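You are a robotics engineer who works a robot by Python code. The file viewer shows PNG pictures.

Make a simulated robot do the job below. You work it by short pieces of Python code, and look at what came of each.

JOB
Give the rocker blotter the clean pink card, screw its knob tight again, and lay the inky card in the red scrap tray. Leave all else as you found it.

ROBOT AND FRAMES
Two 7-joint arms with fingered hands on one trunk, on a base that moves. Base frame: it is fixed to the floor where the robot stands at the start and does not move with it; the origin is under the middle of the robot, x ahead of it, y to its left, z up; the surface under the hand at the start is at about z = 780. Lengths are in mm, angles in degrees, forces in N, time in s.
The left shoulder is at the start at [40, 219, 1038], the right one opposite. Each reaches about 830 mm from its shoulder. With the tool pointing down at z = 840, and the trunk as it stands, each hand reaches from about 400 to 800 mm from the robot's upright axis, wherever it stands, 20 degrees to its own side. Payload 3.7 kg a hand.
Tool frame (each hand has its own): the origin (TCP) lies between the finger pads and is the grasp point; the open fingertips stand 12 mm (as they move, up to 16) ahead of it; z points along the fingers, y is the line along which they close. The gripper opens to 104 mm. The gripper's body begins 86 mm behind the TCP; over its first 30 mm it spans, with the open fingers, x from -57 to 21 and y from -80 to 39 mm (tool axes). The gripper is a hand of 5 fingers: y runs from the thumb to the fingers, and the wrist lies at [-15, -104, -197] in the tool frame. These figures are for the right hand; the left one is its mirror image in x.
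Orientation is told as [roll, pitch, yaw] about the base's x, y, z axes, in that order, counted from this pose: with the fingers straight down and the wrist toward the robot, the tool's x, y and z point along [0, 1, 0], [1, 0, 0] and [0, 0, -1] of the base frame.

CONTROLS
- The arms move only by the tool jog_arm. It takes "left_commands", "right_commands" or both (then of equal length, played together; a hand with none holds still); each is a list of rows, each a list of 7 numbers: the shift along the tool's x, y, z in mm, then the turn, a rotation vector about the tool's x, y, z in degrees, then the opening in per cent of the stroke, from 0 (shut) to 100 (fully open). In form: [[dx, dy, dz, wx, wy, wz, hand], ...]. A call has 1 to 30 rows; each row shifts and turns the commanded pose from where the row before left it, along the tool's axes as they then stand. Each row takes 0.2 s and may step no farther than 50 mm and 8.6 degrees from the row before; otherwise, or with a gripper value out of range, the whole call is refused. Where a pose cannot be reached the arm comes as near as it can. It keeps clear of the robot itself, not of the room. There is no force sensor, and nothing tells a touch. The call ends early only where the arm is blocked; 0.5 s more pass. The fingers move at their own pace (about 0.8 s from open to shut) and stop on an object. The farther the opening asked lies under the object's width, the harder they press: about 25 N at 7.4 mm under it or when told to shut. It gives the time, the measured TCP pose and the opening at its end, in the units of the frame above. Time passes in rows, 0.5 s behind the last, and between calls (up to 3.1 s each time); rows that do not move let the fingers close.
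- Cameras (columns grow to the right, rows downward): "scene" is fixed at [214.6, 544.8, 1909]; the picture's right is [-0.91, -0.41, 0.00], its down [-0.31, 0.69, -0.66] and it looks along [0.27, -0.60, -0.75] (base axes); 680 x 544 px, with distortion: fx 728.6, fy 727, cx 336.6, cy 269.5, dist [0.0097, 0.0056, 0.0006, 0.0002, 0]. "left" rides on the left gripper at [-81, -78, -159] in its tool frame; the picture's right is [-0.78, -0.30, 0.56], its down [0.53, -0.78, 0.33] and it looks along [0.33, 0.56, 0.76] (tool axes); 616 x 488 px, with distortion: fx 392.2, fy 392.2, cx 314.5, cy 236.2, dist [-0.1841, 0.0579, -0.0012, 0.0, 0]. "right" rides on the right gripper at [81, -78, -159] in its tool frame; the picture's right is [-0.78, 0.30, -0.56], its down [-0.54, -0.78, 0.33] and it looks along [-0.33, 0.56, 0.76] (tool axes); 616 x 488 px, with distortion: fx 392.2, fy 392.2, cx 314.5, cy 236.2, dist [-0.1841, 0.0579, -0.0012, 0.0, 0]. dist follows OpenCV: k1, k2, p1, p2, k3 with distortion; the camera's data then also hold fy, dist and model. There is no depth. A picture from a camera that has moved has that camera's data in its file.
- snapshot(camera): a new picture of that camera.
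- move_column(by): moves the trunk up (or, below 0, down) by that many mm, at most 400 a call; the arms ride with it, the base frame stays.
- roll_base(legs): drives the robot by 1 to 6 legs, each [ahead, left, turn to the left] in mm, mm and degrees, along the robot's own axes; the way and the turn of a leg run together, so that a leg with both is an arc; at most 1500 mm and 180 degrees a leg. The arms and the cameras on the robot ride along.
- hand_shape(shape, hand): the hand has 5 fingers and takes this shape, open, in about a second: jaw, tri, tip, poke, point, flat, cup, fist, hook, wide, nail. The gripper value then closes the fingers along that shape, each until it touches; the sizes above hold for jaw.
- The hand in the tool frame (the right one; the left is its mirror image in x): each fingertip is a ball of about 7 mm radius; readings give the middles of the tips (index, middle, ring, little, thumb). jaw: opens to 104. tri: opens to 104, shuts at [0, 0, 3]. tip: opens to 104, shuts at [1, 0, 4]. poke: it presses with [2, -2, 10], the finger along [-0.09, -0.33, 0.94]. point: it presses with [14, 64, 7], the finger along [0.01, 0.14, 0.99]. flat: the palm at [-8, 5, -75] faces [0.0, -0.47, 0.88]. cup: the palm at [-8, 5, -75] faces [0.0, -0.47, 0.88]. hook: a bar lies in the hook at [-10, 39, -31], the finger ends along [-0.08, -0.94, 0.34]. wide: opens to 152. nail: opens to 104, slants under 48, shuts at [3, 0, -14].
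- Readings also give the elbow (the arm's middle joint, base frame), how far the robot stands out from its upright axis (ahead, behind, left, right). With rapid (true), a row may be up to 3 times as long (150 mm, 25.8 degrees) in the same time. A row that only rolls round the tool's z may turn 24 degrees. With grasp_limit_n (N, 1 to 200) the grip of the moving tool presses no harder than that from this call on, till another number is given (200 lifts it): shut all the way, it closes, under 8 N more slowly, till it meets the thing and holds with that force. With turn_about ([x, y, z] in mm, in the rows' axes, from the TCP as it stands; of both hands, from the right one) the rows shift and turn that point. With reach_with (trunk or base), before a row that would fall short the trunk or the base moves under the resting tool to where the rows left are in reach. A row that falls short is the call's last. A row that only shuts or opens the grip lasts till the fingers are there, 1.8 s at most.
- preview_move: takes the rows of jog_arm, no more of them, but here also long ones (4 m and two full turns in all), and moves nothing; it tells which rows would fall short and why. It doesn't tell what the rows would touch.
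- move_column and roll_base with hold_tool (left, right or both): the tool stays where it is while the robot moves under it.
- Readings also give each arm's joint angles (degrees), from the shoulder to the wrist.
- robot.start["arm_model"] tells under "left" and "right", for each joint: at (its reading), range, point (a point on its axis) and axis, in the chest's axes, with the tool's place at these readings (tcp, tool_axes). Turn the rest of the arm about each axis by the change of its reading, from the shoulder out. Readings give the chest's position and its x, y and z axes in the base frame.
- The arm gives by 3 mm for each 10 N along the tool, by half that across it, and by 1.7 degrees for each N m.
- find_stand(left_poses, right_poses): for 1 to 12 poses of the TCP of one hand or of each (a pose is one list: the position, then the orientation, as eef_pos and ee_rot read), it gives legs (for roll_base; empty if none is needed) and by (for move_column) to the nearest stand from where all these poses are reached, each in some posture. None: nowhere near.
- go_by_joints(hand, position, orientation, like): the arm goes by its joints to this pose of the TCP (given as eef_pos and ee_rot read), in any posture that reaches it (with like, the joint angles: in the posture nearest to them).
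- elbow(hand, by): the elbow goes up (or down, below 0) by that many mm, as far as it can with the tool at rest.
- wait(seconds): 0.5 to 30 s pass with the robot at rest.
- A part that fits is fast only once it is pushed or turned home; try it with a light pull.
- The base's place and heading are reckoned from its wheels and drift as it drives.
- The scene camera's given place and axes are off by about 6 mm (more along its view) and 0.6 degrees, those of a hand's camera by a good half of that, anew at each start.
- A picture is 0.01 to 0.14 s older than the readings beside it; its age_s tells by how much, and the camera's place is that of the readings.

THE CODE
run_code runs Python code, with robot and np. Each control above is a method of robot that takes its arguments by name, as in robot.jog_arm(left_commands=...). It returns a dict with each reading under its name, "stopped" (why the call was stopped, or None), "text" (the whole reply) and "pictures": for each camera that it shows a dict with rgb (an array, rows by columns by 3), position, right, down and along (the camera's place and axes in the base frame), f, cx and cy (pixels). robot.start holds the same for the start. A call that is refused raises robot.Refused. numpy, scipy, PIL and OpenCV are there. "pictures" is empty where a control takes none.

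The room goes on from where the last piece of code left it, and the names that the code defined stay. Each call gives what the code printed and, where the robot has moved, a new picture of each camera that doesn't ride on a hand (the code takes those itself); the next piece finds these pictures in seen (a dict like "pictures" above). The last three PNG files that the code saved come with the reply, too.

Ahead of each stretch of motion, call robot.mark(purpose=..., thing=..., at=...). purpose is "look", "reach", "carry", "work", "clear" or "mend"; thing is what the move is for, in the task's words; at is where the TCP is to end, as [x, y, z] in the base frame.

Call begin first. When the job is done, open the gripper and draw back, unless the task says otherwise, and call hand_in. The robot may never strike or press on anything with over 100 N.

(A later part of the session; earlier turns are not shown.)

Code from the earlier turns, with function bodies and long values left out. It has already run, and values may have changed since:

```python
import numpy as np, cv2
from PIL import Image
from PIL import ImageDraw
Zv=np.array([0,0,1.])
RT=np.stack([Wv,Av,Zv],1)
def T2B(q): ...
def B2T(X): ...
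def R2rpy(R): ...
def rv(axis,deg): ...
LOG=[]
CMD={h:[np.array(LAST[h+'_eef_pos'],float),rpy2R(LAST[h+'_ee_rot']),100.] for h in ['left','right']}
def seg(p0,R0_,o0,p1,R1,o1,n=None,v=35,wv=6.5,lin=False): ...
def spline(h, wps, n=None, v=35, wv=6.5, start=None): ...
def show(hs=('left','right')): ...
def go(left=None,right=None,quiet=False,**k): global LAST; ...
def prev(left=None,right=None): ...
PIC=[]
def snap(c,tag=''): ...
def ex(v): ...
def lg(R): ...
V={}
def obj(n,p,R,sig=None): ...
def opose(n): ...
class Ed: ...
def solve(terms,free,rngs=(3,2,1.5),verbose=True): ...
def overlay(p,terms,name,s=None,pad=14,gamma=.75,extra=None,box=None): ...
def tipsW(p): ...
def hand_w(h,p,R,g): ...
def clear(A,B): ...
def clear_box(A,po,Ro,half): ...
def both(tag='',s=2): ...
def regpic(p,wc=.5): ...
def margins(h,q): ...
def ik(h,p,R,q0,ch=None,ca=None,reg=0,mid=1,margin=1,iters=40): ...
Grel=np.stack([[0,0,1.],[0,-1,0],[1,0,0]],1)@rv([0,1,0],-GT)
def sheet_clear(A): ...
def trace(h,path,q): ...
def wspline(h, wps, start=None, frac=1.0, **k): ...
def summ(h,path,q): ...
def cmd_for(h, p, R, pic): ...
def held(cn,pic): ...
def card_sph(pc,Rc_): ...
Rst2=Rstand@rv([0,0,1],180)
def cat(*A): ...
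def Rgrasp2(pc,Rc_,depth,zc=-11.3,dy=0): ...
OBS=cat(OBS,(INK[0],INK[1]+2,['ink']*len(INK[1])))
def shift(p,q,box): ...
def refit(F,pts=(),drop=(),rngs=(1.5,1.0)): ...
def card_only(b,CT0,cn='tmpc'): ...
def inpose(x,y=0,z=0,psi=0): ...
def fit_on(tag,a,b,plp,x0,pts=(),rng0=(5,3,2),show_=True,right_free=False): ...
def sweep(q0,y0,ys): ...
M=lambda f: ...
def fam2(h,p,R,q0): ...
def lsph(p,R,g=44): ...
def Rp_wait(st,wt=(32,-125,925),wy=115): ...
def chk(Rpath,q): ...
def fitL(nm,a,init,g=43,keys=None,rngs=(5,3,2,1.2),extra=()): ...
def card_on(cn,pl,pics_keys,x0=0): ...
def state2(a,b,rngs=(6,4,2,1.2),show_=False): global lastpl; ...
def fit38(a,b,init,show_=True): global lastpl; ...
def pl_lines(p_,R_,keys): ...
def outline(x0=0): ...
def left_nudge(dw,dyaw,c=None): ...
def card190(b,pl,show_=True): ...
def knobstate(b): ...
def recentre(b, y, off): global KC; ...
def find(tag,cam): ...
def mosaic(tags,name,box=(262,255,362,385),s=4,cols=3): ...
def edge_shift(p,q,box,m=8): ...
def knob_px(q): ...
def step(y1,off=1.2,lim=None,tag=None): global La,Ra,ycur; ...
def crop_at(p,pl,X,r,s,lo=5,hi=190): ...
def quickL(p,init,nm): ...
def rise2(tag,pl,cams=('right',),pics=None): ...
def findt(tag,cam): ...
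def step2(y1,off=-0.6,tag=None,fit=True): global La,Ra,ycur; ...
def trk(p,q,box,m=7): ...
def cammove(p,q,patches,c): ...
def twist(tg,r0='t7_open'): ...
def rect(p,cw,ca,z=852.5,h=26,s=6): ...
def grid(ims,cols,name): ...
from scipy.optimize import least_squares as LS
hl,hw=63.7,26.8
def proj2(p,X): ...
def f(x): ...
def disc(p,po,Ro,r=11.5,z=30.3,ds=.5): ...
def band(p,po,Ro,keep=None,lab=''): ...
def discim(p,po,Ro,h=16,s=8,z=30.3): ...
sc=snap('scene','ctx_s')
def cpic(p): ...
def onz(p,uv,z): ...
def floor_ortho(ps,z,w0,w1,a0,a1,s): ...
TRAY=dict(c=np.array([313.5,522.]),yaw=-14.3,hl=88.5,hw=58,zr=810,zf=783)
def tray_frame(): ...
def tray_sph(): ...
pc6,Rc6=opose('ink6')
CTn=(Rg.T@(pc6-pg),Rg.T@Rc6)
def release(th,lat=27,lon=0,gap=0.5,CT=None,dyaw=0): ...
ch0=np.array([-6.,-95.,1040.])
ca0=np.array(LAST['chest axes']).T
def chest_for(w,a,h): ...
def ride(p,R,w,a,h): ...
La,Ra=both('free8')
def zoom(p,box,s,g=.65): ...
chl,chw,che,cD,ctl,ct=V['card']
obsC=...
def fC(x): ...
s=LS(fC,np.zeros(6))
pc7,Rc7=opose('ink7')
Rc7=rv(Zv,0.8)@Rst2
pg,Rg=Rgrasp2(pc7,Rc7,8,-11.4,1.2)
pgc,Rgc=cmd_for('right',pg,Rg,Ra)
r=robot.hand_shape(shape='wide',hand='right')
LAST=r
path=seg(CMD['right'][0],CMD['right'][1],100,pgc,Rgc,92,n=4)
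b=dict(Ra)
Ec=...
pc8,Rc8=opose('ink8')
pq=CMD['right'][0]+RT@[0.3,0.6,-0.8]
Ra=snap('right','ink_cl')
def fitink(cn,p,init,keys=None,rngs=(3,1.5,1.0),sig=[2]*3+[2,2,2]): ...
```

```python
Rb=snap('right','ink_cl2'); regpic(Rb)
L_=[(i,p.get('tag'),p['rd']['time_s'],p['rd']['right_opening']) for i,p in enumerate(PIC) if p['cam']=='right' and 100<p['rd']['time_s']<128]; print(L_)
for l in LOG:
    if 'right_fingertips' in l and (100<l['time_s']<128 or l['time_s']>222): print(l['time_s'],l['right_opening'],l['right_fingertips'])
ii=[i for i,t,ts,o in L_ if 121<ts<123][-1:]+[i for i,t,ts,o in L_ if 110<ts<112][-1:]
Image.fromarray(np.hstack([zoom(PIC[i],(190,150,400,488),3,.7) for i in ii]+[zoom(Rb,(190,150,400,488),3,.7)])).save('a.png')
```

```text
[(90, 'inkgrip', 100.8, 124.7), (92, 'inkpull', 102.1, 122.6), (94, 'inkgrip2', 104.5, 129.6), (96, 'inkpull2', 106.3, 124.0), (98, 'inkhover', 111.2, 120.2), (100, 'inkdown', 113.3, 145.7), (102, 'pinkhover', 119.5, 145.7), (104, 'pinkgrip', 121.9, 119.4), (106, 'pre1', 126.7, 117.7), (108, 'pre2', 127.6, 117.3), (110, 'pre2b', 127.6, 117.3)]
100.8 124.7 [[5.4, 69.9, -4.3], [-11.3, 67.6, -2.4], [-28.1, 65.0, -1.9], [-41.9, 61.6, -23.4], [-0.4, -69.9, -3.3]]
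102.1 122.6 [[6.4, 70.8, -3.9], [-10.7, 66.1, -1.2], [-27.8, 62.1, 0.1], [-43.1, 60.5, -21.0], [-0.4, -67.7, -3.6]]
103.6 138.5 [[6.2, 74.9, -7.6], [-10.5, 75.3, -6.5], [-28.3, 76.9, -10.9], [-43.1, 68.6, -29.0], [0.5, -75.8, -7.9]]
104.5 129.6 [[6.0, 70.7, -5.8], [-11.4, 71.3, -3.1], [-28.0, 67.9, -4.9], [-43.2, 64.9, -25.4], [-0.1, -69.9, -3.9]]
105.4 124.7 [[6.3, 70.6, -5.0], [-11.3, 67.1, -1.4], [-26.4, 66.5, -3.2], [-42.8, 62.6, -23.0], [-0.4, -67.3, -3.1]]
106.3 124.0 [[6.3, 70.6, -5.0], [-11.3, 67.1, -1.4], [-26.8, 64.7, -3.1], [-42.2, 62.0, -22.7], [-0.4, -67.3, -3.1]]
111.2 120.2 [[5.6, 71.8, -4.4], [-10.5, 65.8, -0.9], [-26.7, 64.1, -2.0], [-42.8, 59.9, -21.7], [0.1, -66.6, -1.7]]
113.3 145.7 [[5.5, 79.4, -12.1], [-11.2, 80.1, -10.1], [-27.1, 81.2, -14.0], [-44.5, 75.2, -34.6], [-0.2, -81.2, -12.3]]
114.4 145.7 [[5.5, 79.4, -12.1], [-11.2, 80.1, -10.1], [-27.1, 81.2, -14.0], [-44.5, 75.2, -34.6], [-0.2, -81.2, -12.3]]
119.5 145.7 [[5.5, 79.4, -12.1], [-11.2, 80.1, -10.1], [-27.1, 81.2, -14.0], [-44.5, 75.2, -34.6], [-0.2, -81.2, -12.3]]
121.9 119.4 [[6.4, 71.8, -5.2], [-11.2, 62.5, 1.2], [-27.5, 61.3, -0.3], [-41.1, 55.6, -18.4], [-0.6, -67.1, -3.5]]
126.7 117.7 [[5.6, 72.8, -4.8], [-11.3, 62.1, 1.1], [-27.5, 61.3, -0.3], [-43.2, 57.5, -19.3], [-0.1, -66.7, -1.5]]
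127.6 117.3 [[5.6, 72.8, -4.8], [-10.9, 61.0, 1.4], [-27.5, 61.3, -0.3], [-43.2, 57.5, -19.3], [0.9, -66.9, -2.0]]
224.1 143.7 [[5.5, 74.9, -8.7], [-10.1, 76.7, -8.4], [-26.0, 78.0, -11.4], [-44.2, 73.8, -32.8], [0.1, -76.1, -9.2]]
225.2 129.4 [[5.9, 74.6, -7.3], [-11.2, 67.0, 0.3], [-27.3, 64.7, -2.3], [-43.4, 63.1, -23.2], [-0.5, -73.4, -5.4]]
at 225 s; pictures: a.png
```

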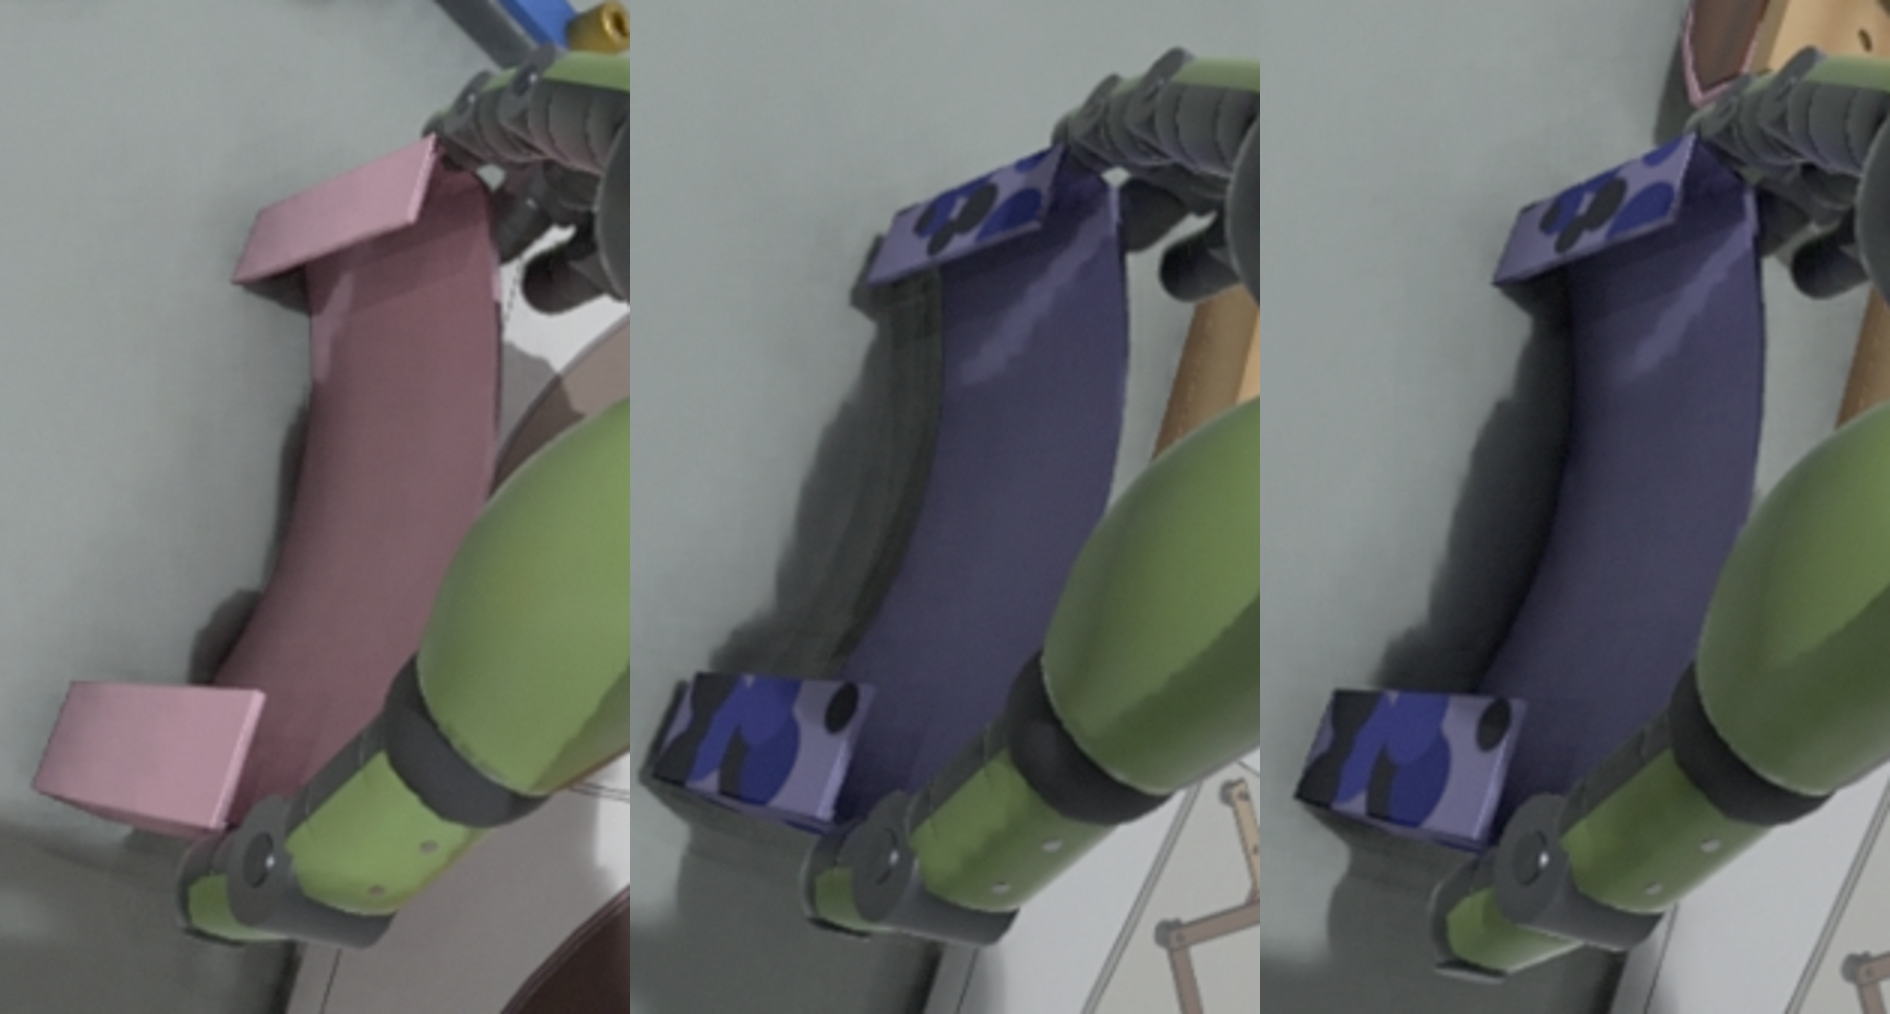

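```python
p0,R0_,_=CMD['right']
path=[(p0+[0,0,z],R0_,72) for z in (0.6,1.3,2.5,7,14,20)]
robot.mark(purpose='carry',thing='inky card',at=[round(float(v),1) for v in path[-1][0]])
go(right=path,grasp_limit_n=12)
print(LAST['right_fingertips'])
Rb=snap('right','ink_up'); regpic(Rb)
Image.fromarray(np.hstack([zoom(PIC[i],(190,150,400,488),3,.7) for i in ii]+[zoom(Rb,(190,150,400,488),3,.7)])).save('a.png')
```

```text
right T [ -23.06 -169.86  844.9 ] err [-2.89  0.31  0.53] rot err [ 0.08  0.17 -0.13] open 116.0 q [103.7, 86.6, -103.9, 104.2, 121.3, -65.3, -71.4]
[[7.1, 74.5, -5.9], [-10.8, 59.3, 3.0], [-27.0, 60.2, 0.8], [-43.2, 56.7, -19.2], [0.0, -64.9, -0.6]]
at 227 s; pictures: scene, a.png
```

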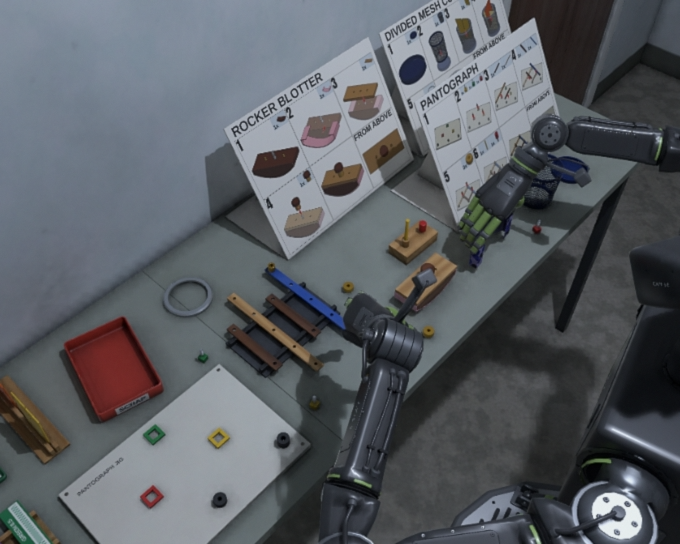

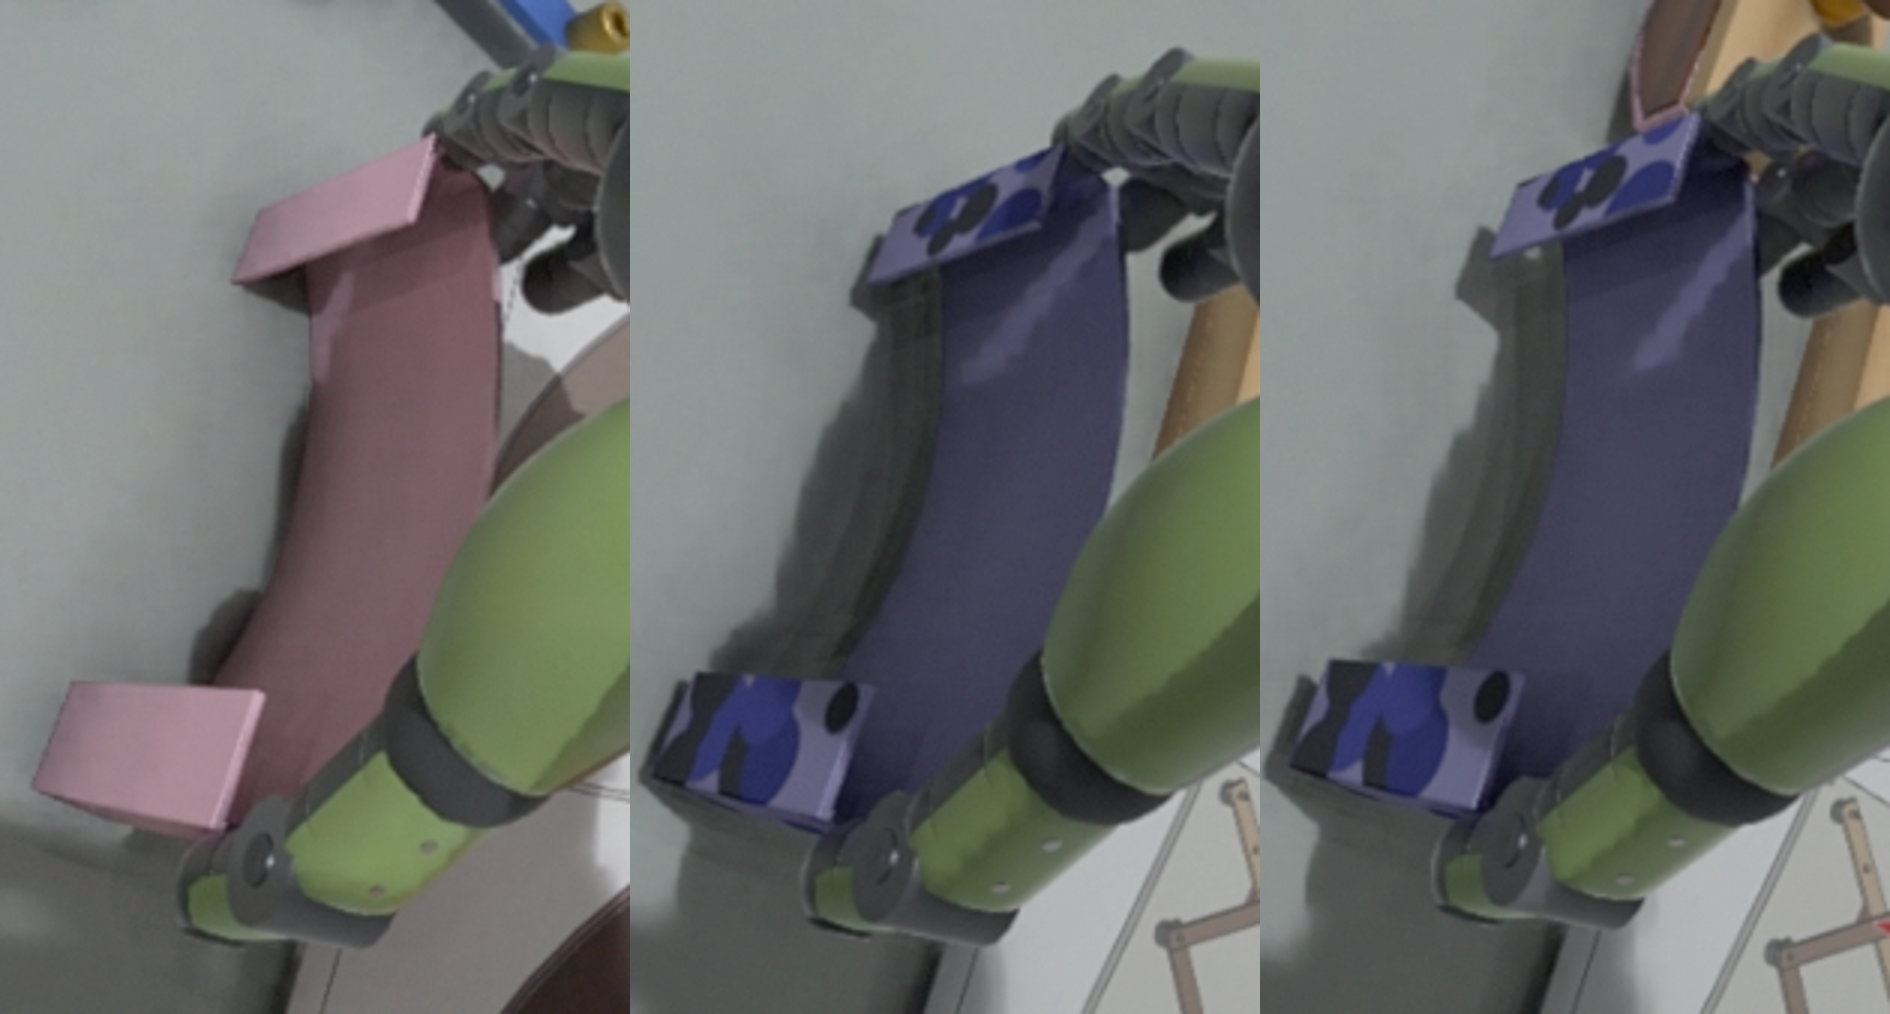

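```python
def n_(x,y): return ((x-1260)/3+190-.33,y/3+150-.33)
obsC={(-chw,-chl,0):n_(1697,112),(chw,-chl,0):n_(1520,184),(chw,-chl+ctl,0):n_(1489,260),(chw,chl-ctl,0):n_(1329,660),(chw,chl,0):n_(1289,766),(-chw,chl,0):n_(1478,803),(-chw,chl-ctl,0):n_(1520,674)}
pcs,Rcs=opose('ink8'); pcs=pcs+[0,0,20]
def fC(x):
    p_=pcs+RT@x[:3]; R_=RT@ex(x[3:])@RT.T@Rcs
    return np.r_[np.concatenate([proj2(Rb,p_+R_@np.array(k))[0]-uv for k,uv in obsC.items()]),x[3:]/4]
s=LS(fC,np.zeros(6)); print(s.x,s.fun.round(1))
fitink('ink10',Rb,(pcs+RT@s.x[:3],RT@ex(s.x[3:])@RT.T@Rcs),keys=[('arc:-',.12,.45),('tab:++',0,1),('tab:+-',0,1),('tip:+',.08,.7),('cor:-',.3,.9),('arci:+',.3,.7)],rngs=(1.5,1.0));
CTh=held('ink10',Rb); print(CTh[0],lg(Grel@CTh[1]),'nominal',CTn[0])
Lf=findt('free8','left'); Rf=findt('free8','right'); Rg2=findt('ink_at','right')
def crop(p,box,s):
    a_=zoom(p,box,s,.75); im=Image.fromarray(a_); d=ImageDraw.Draw(im)
    po,Ro=tray_frame()
    for z,k in ((TRAY['zr'],0),(780,3)):
        P=po+np.array([[sx*(TRAY['hl']-k),sy*(TRAY['hw']-k),z] for sx,sy in((1,1),(1,-1),(-1,-1),(-1,1),(1,1))])@Ro.T
        P=np.concatenate([np.linspace(P[i],P[i+1],12) for i in range(4)]); uv=(proj2(p,P)+.5-box[:2])*s; d.line([tuple(u) for u in uv],fill='cyan' if k==0 else 'yellow')
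    return im
ims=[crop(sc,(55,305,175,430),5),crop(Lf,(0,80,75,205),5),crop(Rf,(450,40,525,165),5),crop(Rg2,(470,30,545,155),5)]
Image.fromarray(np.hstack([np.array(i) for i in ims])).save('a.png')
```

```text
[-3.6   4.33 -0.16  0.29  1.51  2.35] [ 0.3  0.1 -0.5  0.6 -0.1 -0.3  0.6 -0.7  0.   0.1 -0.4  1.3  0.1 -1.1  0.1  0.4  0.6]
n 62 median px 0.154 rms 0.255
[ -36.23 -165.4   824.5 ] [1.48 1.25 3.92]
tips in card [[-23.3, -69.7, -10.2], [-18.4, -53.3, -28.5], [-23.6, -53.4, -44.0], [-46.5, -49.7, -55.8], [-22.5, 70.0, -9.9]]
[17.85  4.83 17.26] [-3.36 -1.15 -1.28] nominal [14.6   1.2  17.15]
at 227 s; pictures: b.png, a.png
```

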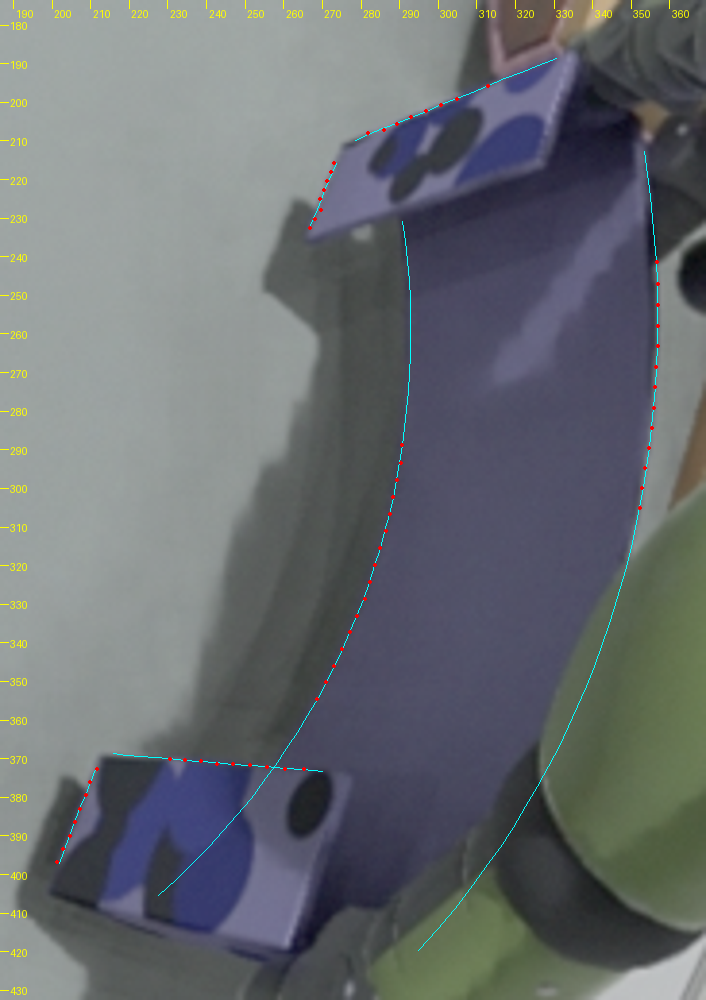

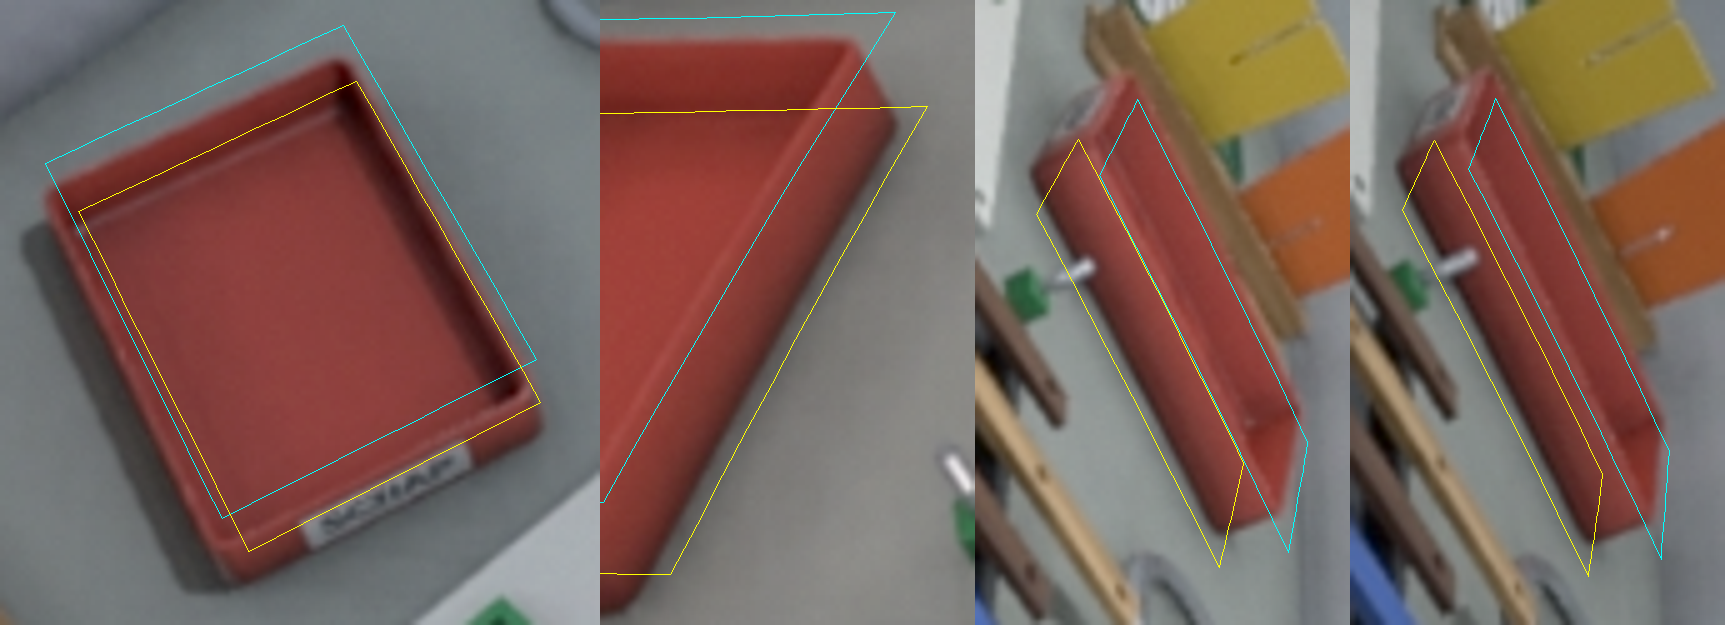

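```python
def px(box,off,x,y): return np.array([(x-off)/5+box[0]-.5,y/5+box[1]-.5])
bs,bl,br=(55,305),(0,80),(450,40)
OBT=[(sc,(1,1,1),px(bs,0,43,194)),(sc,(1,-1,1),px(bs,0,346,54)),(sc,(-1,-1,1),px(bs,0,533,393)),(sc,(-1,1,1),px(bs,0,217,554)),(sc,(-1,-1,0),px(bs,0,546,432)),(sc,(-1,1,0),px(bs,0,237,589)),
     (Lf,(1,-1,1),px(bl,600,860,38)),(Lf,(1,-1,0),px(bl,600,901,124)),
     (Rf,(-1,1,1),px(br,975,1130,67)),(Rf,(1,1,1),px(br,975,1303,415)),(Rf,(1,-1,1),px(br,975,1282,517)),(Rf,(-1,-1,0),px(br,975,1031,173)),(Rf,(1,-1,0),px(br,975,1226,537))]
def tpt(x,k):
    Ro=RT@rv(Zv,x[2]); t=0 if k[2] else x[7]
    return T2B([x[0],x[1],0])+Ro@[k[0]*(x[3]-t),k[1]*(x[4]-t),x[5] if k[2] else x[6]]
s=LS(lambda x:np.r_[np.concatenate([proj2(p,tpt(x,k))[0]-uv for p,k,uv in OBT]),(x[6]-779.5)/1.5],[303,532,-14,88,58,810,780,2]); print(s.x,s.fun.round(1))
x=s.x; TRAY.update(c=x[:2].copy(),yaw=x[2],hl=x[3],hw=x[4],zr=x[5],zf=x[6]+2.5); TS_=tray_sph()
ims=[crop(sc,(55,305,175,430),5),crop(Lf,(0,80,75,205),5),crop(Rf,(450,40,525,165),5),crop(Rg2,(470,30,545,155),5)]
Image.fromarray(np.hstack([np.array(i) for i in ims])).save('a.png')
(pr,Rr),_=release(46,20,0,CT=CTh)
q0=LAST['right_joint angles']; p0,R0_,_=CMD['right']; pUp=p0+RT@[0,0,88]
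ch,ca=ch0,ca0; qU,_=ik('right',pUp,R0_,q0,ch,ca); print(qU)
for w,a,h in ((-455,470,20),(-455,500,15),(-460,430,25),(-460,520,20)):
    ch,ca=chest_for(w,a,h); p1,R1=ride(pUp,R0_,w,a,h); q1,_=ik('right',p1,R1,qU,ch,ca)
    path=wspline('right',[(pr+[0,0,55],Rr,72),(pr,Rr,72)],start=(p1,R1,72))
    tr=trace('right',path,q1); print(w,a,h,'n',len(path),'err %.1f'%max(e for q,e in tr),'marg %.0f'%min(margins('right',q) for q,e in tr),tr[-1][0].round(0),'start',B2T(p1).round(0),'left',B2T(ride(*CMD['left'][:2],w,a,h)[0]).round(0))
ch,ca=ch0,ca0
print(robot.find_stand(right_poses=[[*map(float,pr),*map(float,R2rpy(Rr))]])['text'][:400])
```

```text
[302.52 530.7  -14.76  88.41  58.23 811.49 783.03   1.02] [-0.3 -0.7 -0.4 -0.3  0.4 -0.1 -0.3 -0.2  0.   0.4  0.2  0.2 -0.3  0.1 -0.4  0.  -0.1  0.5 -0.4 -0.2 -0.4  0.4 -0.8  0.4 -2.1  0.6  2.4]
[ 93.24  84.32 -76.95 101.14 121.69 -79.58 -63.39]
-455 470 20 n 22 err 0.0 marg 37 [ 72.  30. -63.  63.  47. -56.  82.] start [ 49. 261. 932.] left [-41. 622. 945.]
-455 500 15 n 22 err 0.0 marg 37 [ 73.  26. -64.  59.  50. -54.  77.] start [ 29. 247. 932.] left [-30. 615. 945.]
-460 430 25 n 23 err 0.0 marg 37 [ 71.  32. -62.  63.  44. -58.  86.] start [ 61. 265. 932.] left [-61. 617. 945.]
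-460 520 20 n 22 err 0.0 marg 36 [ 71.  37. -62.  66.  51. -55.  78.] start [ 44. 311. 932.] left [-46. 672. 945.]
legs: [[150.0, 150.0, 0.0], [0.0, 0.0, 30.0]]
by: 0.0
at 227 s; pictures: scene, a.png
```

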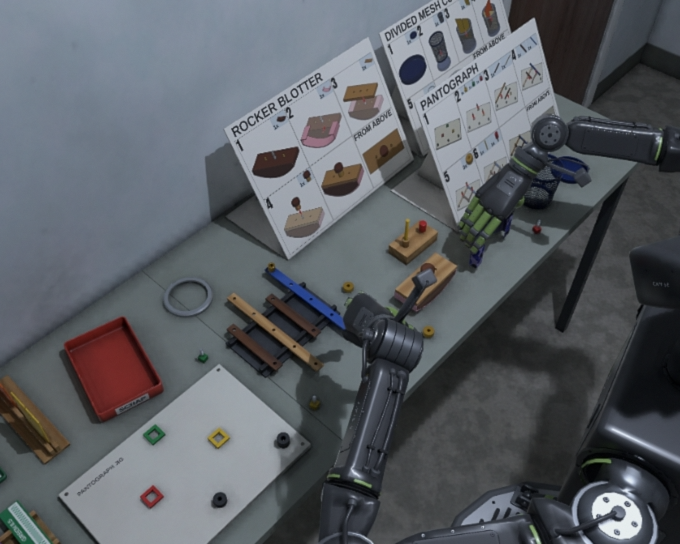

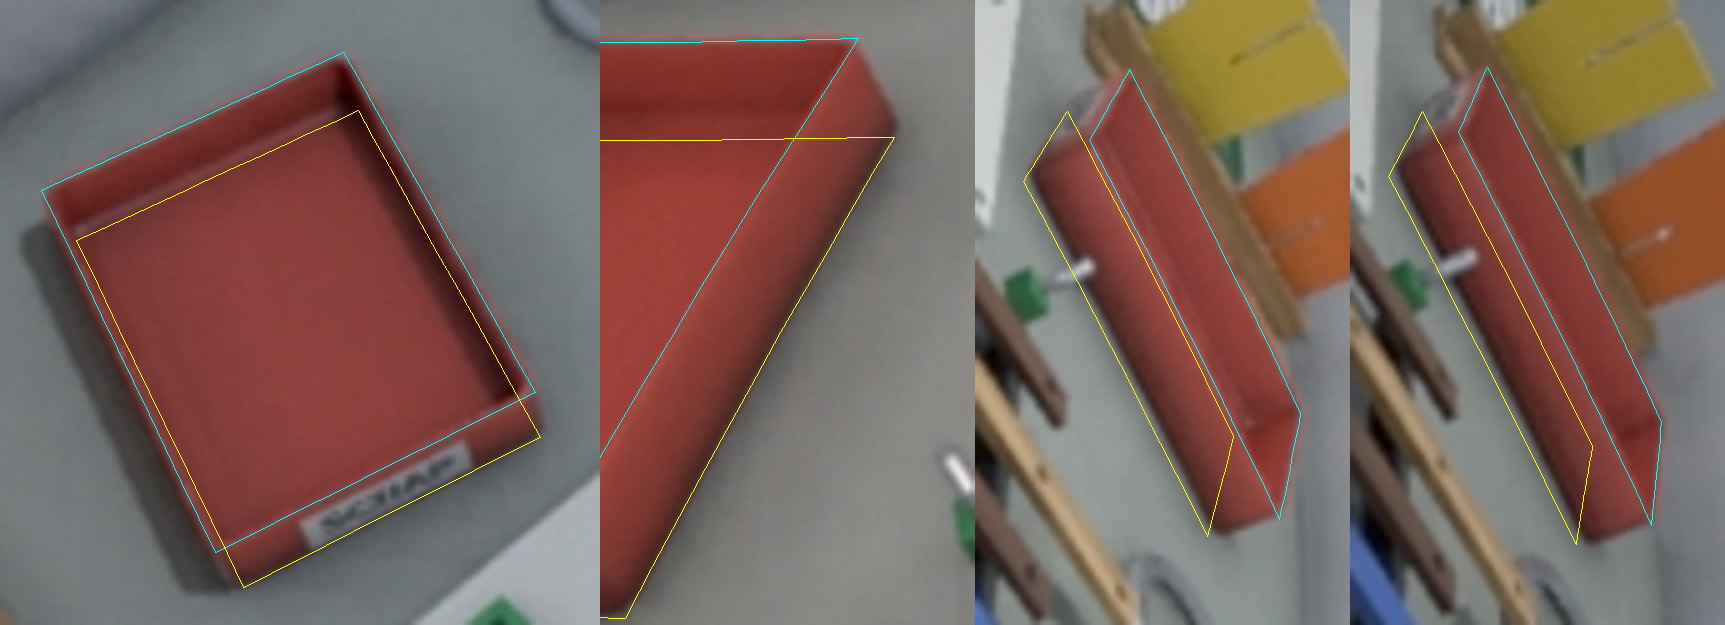

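```python
print('table leg foot',onz(Rf,(146,167),0),onz(Rf,(151,173),0))
RU=rv(Zv,-30)@R0_; pUp=p0+RT@[-5,15,90]
path=spline('right',[(p0+RT@[-1,2,35],rv(Zv,-8)@R0_,72),(pUp,RU,72)],n=6)
blot=(T2B([5.8,1.3,816]),RT,[27,64,38])
for p,R,o in path:
    A=cat(hand_w('right',p,R,128),card_sph(p+R@CTh[0],R@CTh[1])); k_=np.array([n!='ink' for n in OBS[2]]); O2=(OBS[0][k_],OBS[1][k_],[n for n in OBS[2] if n!='ink'])
    print(B2T(p).round(0),clear_box(A,*blot),clear(A,O2),sheet_clear(A))
print(summ('right',path,q0)); prev(right=path)
robot.mark(purpose='carry',thing='inky card',at=[round(float(v),1) for v in pUp])
go(right=path,grasp_limit_n=12)
Rb=snap('right','ink_high'); regpic(Rb); print(LAST['right_fingertips'],LAST['stands out'])
Image.fromarray(zoom(Rb,(0,0,616,488),2,.8)).save('a.png')
```

```text
table leg foot [-79.68 353.31   0.  ] [-58.47 348.38   0.  ]
[ -21. -169.  862.] (np.float64(28.7), 'index') (np.float64(58.5), 'card', 'cube') 62.0
[ -21. -168.  883.] (np.float64(33.6), 'card') (np.float64(66.3), 'card', 'cube') 73.0
[ -22. -165.  902.] (np.float64(29.9), 'card') (np.float64(78.8), 'card', 'cube') 84.0
[ -23. -162.  918.] (np.float64(32.3), 'card') (np.float64(86.9), 'ring', 'pencil') 97.0
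[ -24. -158.  929.] (np.float64(37.6), 'card') (np.float64(90.4), 'ring', 'pencil') 105.0
[ -25. -155.  934.] (np.float64(40.8), 'card') (np.float64(92.3), 'ring', 'pencil') 110.0
(np.float64(3.06111178766429e-13), np.float64(27.35838541461382), array([ 90.87,  89.26, -72.7 , 116.64, 103.22, -68.12, -23.81]))
every row is in reach
right fingertips at the last pose, as now bent (base frame): [[402.0, -433.0, 940.0], [404.0, -457.0, 934.0], [415.0, -469.0, 940.0], [421.0, -480.0, 961.0], [304.0, -533.0, 936.0]]
right T [ -28.68 -155.82  935.5 ] err [-3.51 -0.65  1.13] rot err [0.34 0.24 0.07] open 117.1 q [111.2, 89.3, -92.8, 117.1, 103.6, -68.1, -23.3]
[[6.2, 74.3, -5.3], [-10.7, 59.3, 2.1], [-27.0, 60.2, 0.8], [-43.2, 56.7, -19.2], [-0.1, -66.5, -1.9]] [521.0, 408.0, 491.0, 601.0]
at 229 s; pictures: scene, a.png
```

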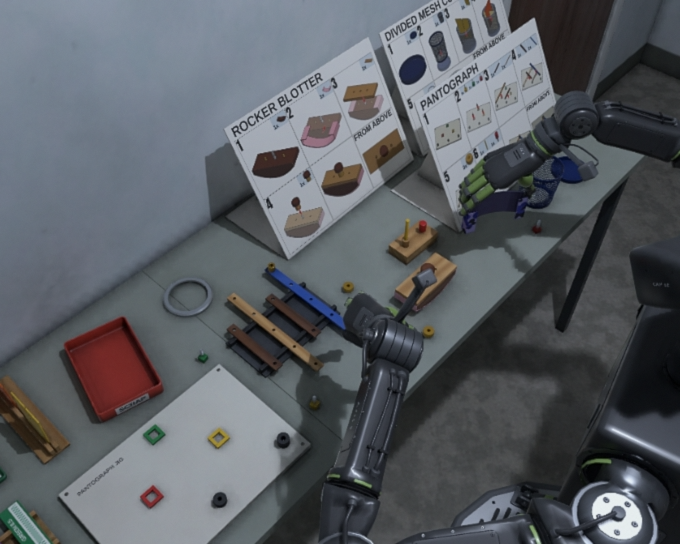

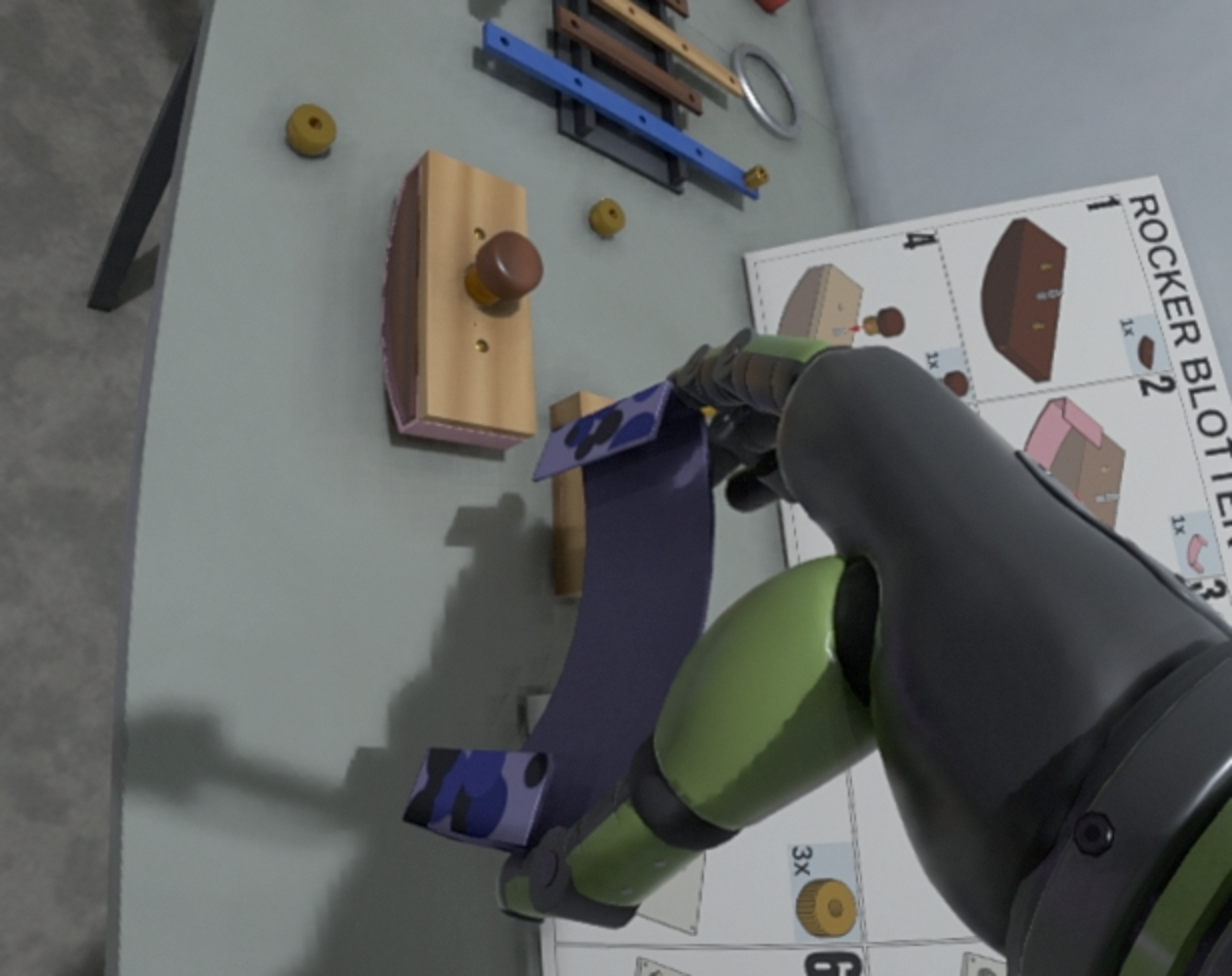

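```python
pe,Re=ride(*CMD['right'][:2],-460,450,22)
robot.mark(purpose='carry',thing='inky card, to the red scrap tray',at=[round(float(v),1) for v in pe])
xy0=LAST['robot x, y, heading']
r=robot.roll_base(legs=[[110,326,10]]); LAST=r; LOG.append({a:b for a,b in r.items() if a!='pictures'})
print(r['text'])
xy1=r['robot x, y, heading']; print('base',B2T([xy1[0],xy1[1],0]),xy1[2]+18.4)
M=rv(Zv,xy1[2]-xy0[2])
for h in CMD:
    CMD[h][0]=np.array([xy1[0],xy1[1],0])+M@(CMD[h][0]-np.array([xy0[0],xy0[1],0])); CMD[h][1]=M@CMD[h][1]
show()
ch,ca=np.array(r['chest position']),np.array(r['chest axes']).T
La,Ra=both('rolled')
```

```text
time_s: 231.3
left_eef_pos: [553.9, 258.2, 945.1]
left_ee_rot: [-37.4, 3.6, -5.7]
left_opening: 71.6
left_shape: tri
left_fingertips: [[-8.5, 42.8, 3.7], [7.8, 44.1, 5.1], [25.4, -6.9, -56.5], [36.4, -8.5, -62.2], [-0.7, -44.3, 2.6]]
left_joint angles: [87.9, 43.4, -75.3, 119.7, 72.1, -59.7, 85.8]
left_elbow: [366.8, 665.5, 1037.1]
right_eef_pos: [532.1, -98.4, 934.1]
right_ee_rot: [-9.7, -0.3, 52.3]
right_opening: 118.0
right_shape: wide
right_fingertips: [[7.2, 72.5, -5.4], [-10.7, 59.3, 2.1], [-27.0, 60.2, 0.8], [-43.2, 56.7, -19.2], [-0.1, -66.5, -1.9]]
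right_joint angles: [111.2, 89.2, -92.9, 116.9, 103.7, -68.1, -23.6]
right_elbow: [204.9, -302.8, 1048.0]
trunk travel left (down, up): [-277.0, 194.0]
robot x, y, heading: [108.7, 226.3, 3.2]
stands out: [522.0, 408.0, 491.0, 600.0]
chest position: [111.2, 227.8, 1038.0]
chest axes: [[0.9984, 0.057, -0.001], [-0.057, 0.9984, 0.0006], [0.001, -0.0006, 1.0]]
base [-484.22  446.27    0.  ] 21.599999999999998
left T [-71.85 617.07 945.1 ] err [3.12 7.31 0.1 ] rot err [-0.28  0.19 -0.3 ] open 71.6 q [87.9, 43.4, -75.3, 119.7, 72.1, -59.7, 85.8]
right T [ 20.02 271.82 934.1 ] err [ 1.42  6.45 -0.27] rot err [0.27 0.2  0.37] open 118.0 q [111.2, 89.2, -92.9, 116.9, 103.7, -68.1, -23.6]
at 231 s; pictures: scene, l.png, r.png
```

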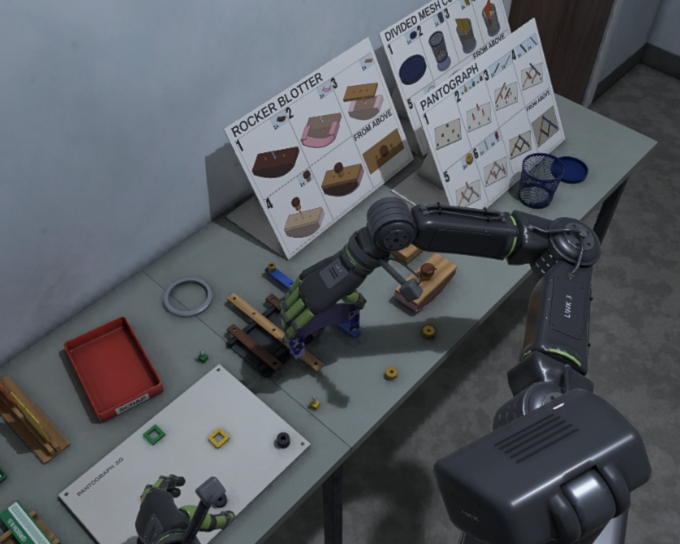

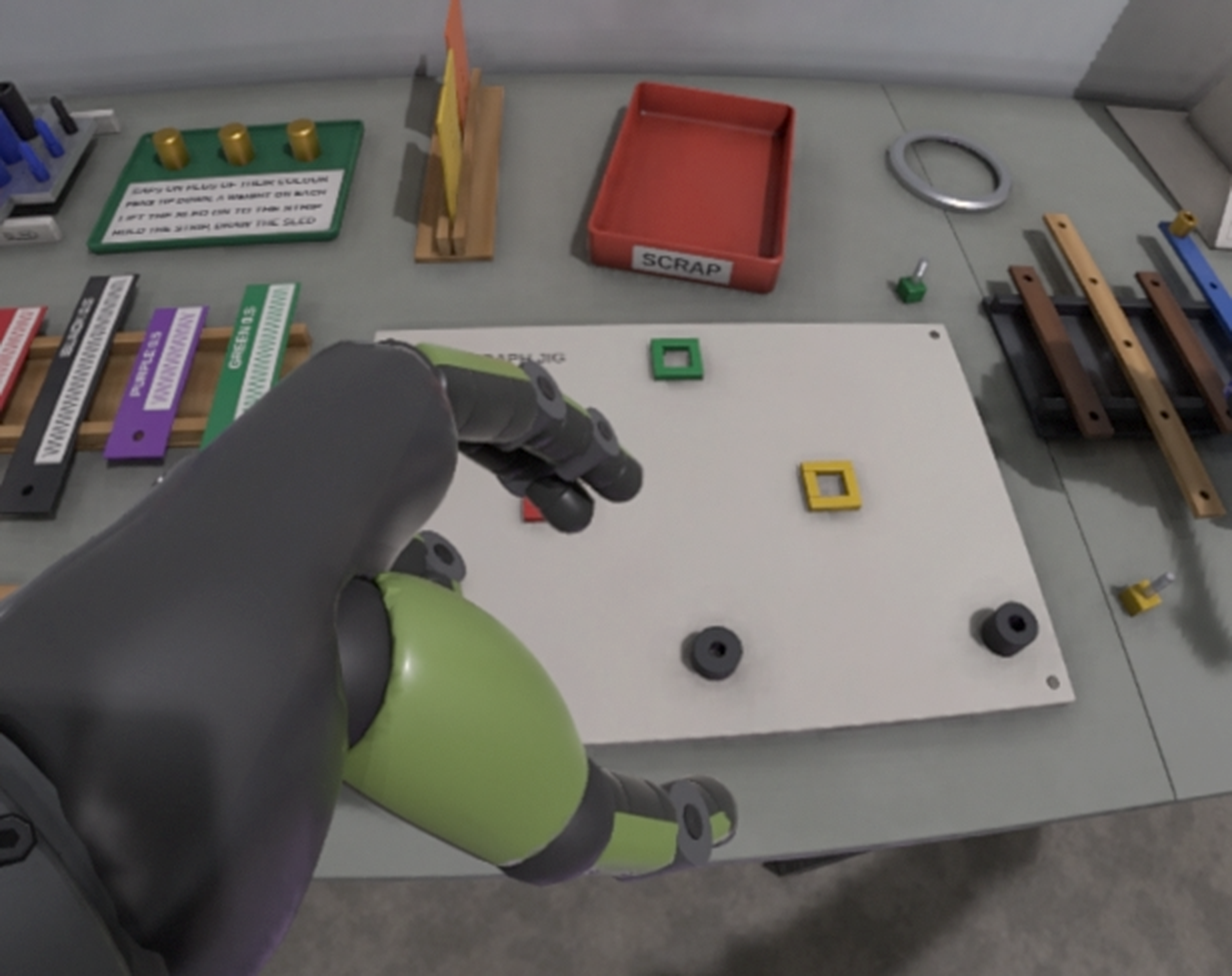

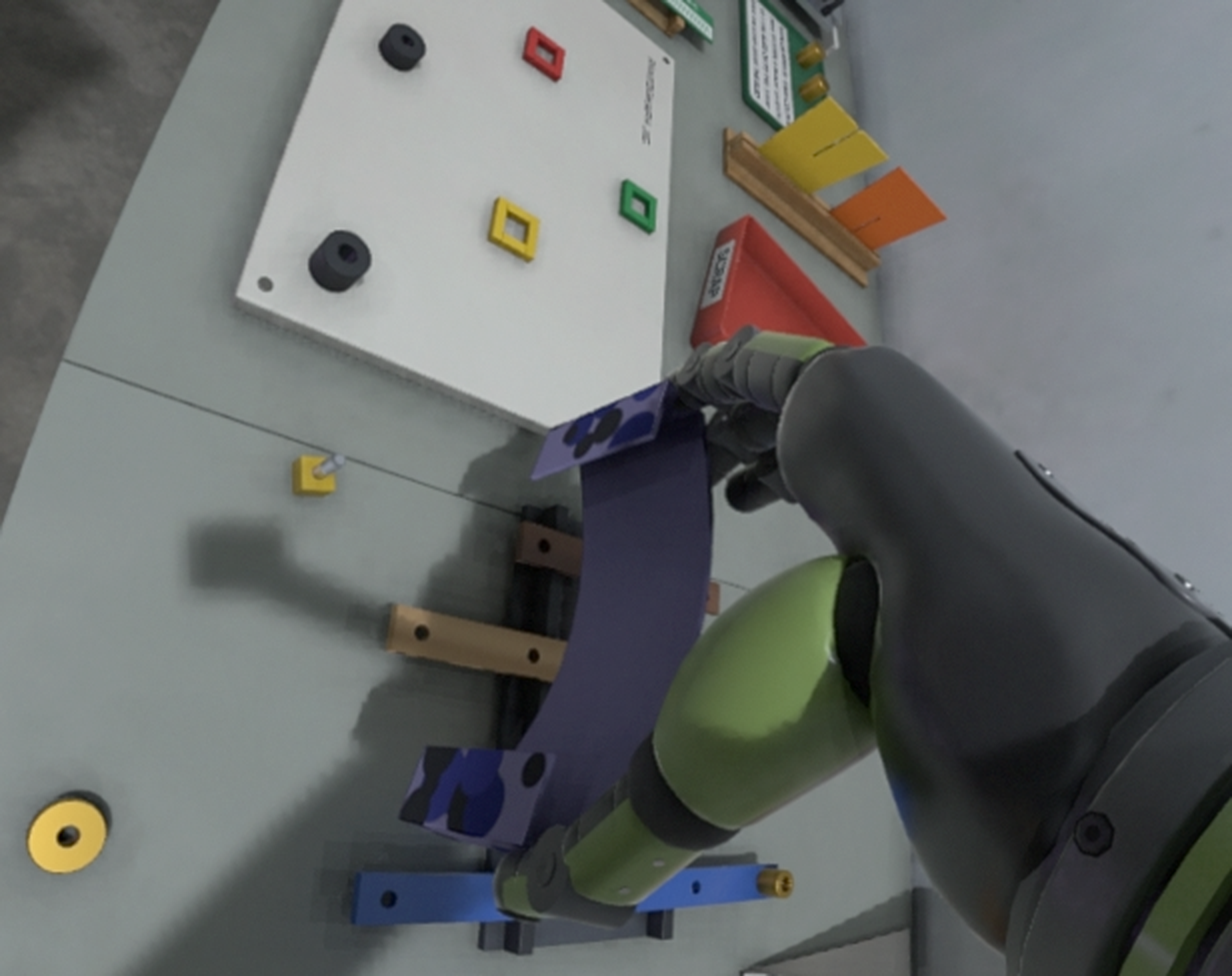

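```python
for h in CMD: CMD[h][0]=CMD[h][0]+RT@[3.3,7.4,0]
La,Ra=both('rolled2',s=1)
def crop2(p,box,s):
    im=crop(p,box,s); return np.array(im)
Image.fromarray(np.hstack([crop2(La,(285,30,410,155),7),crop2(Ra,(335,95,460,220),7)])).save('a.png')
```

```text
at 231 s; pictures: l.png, r.png, a.png
```

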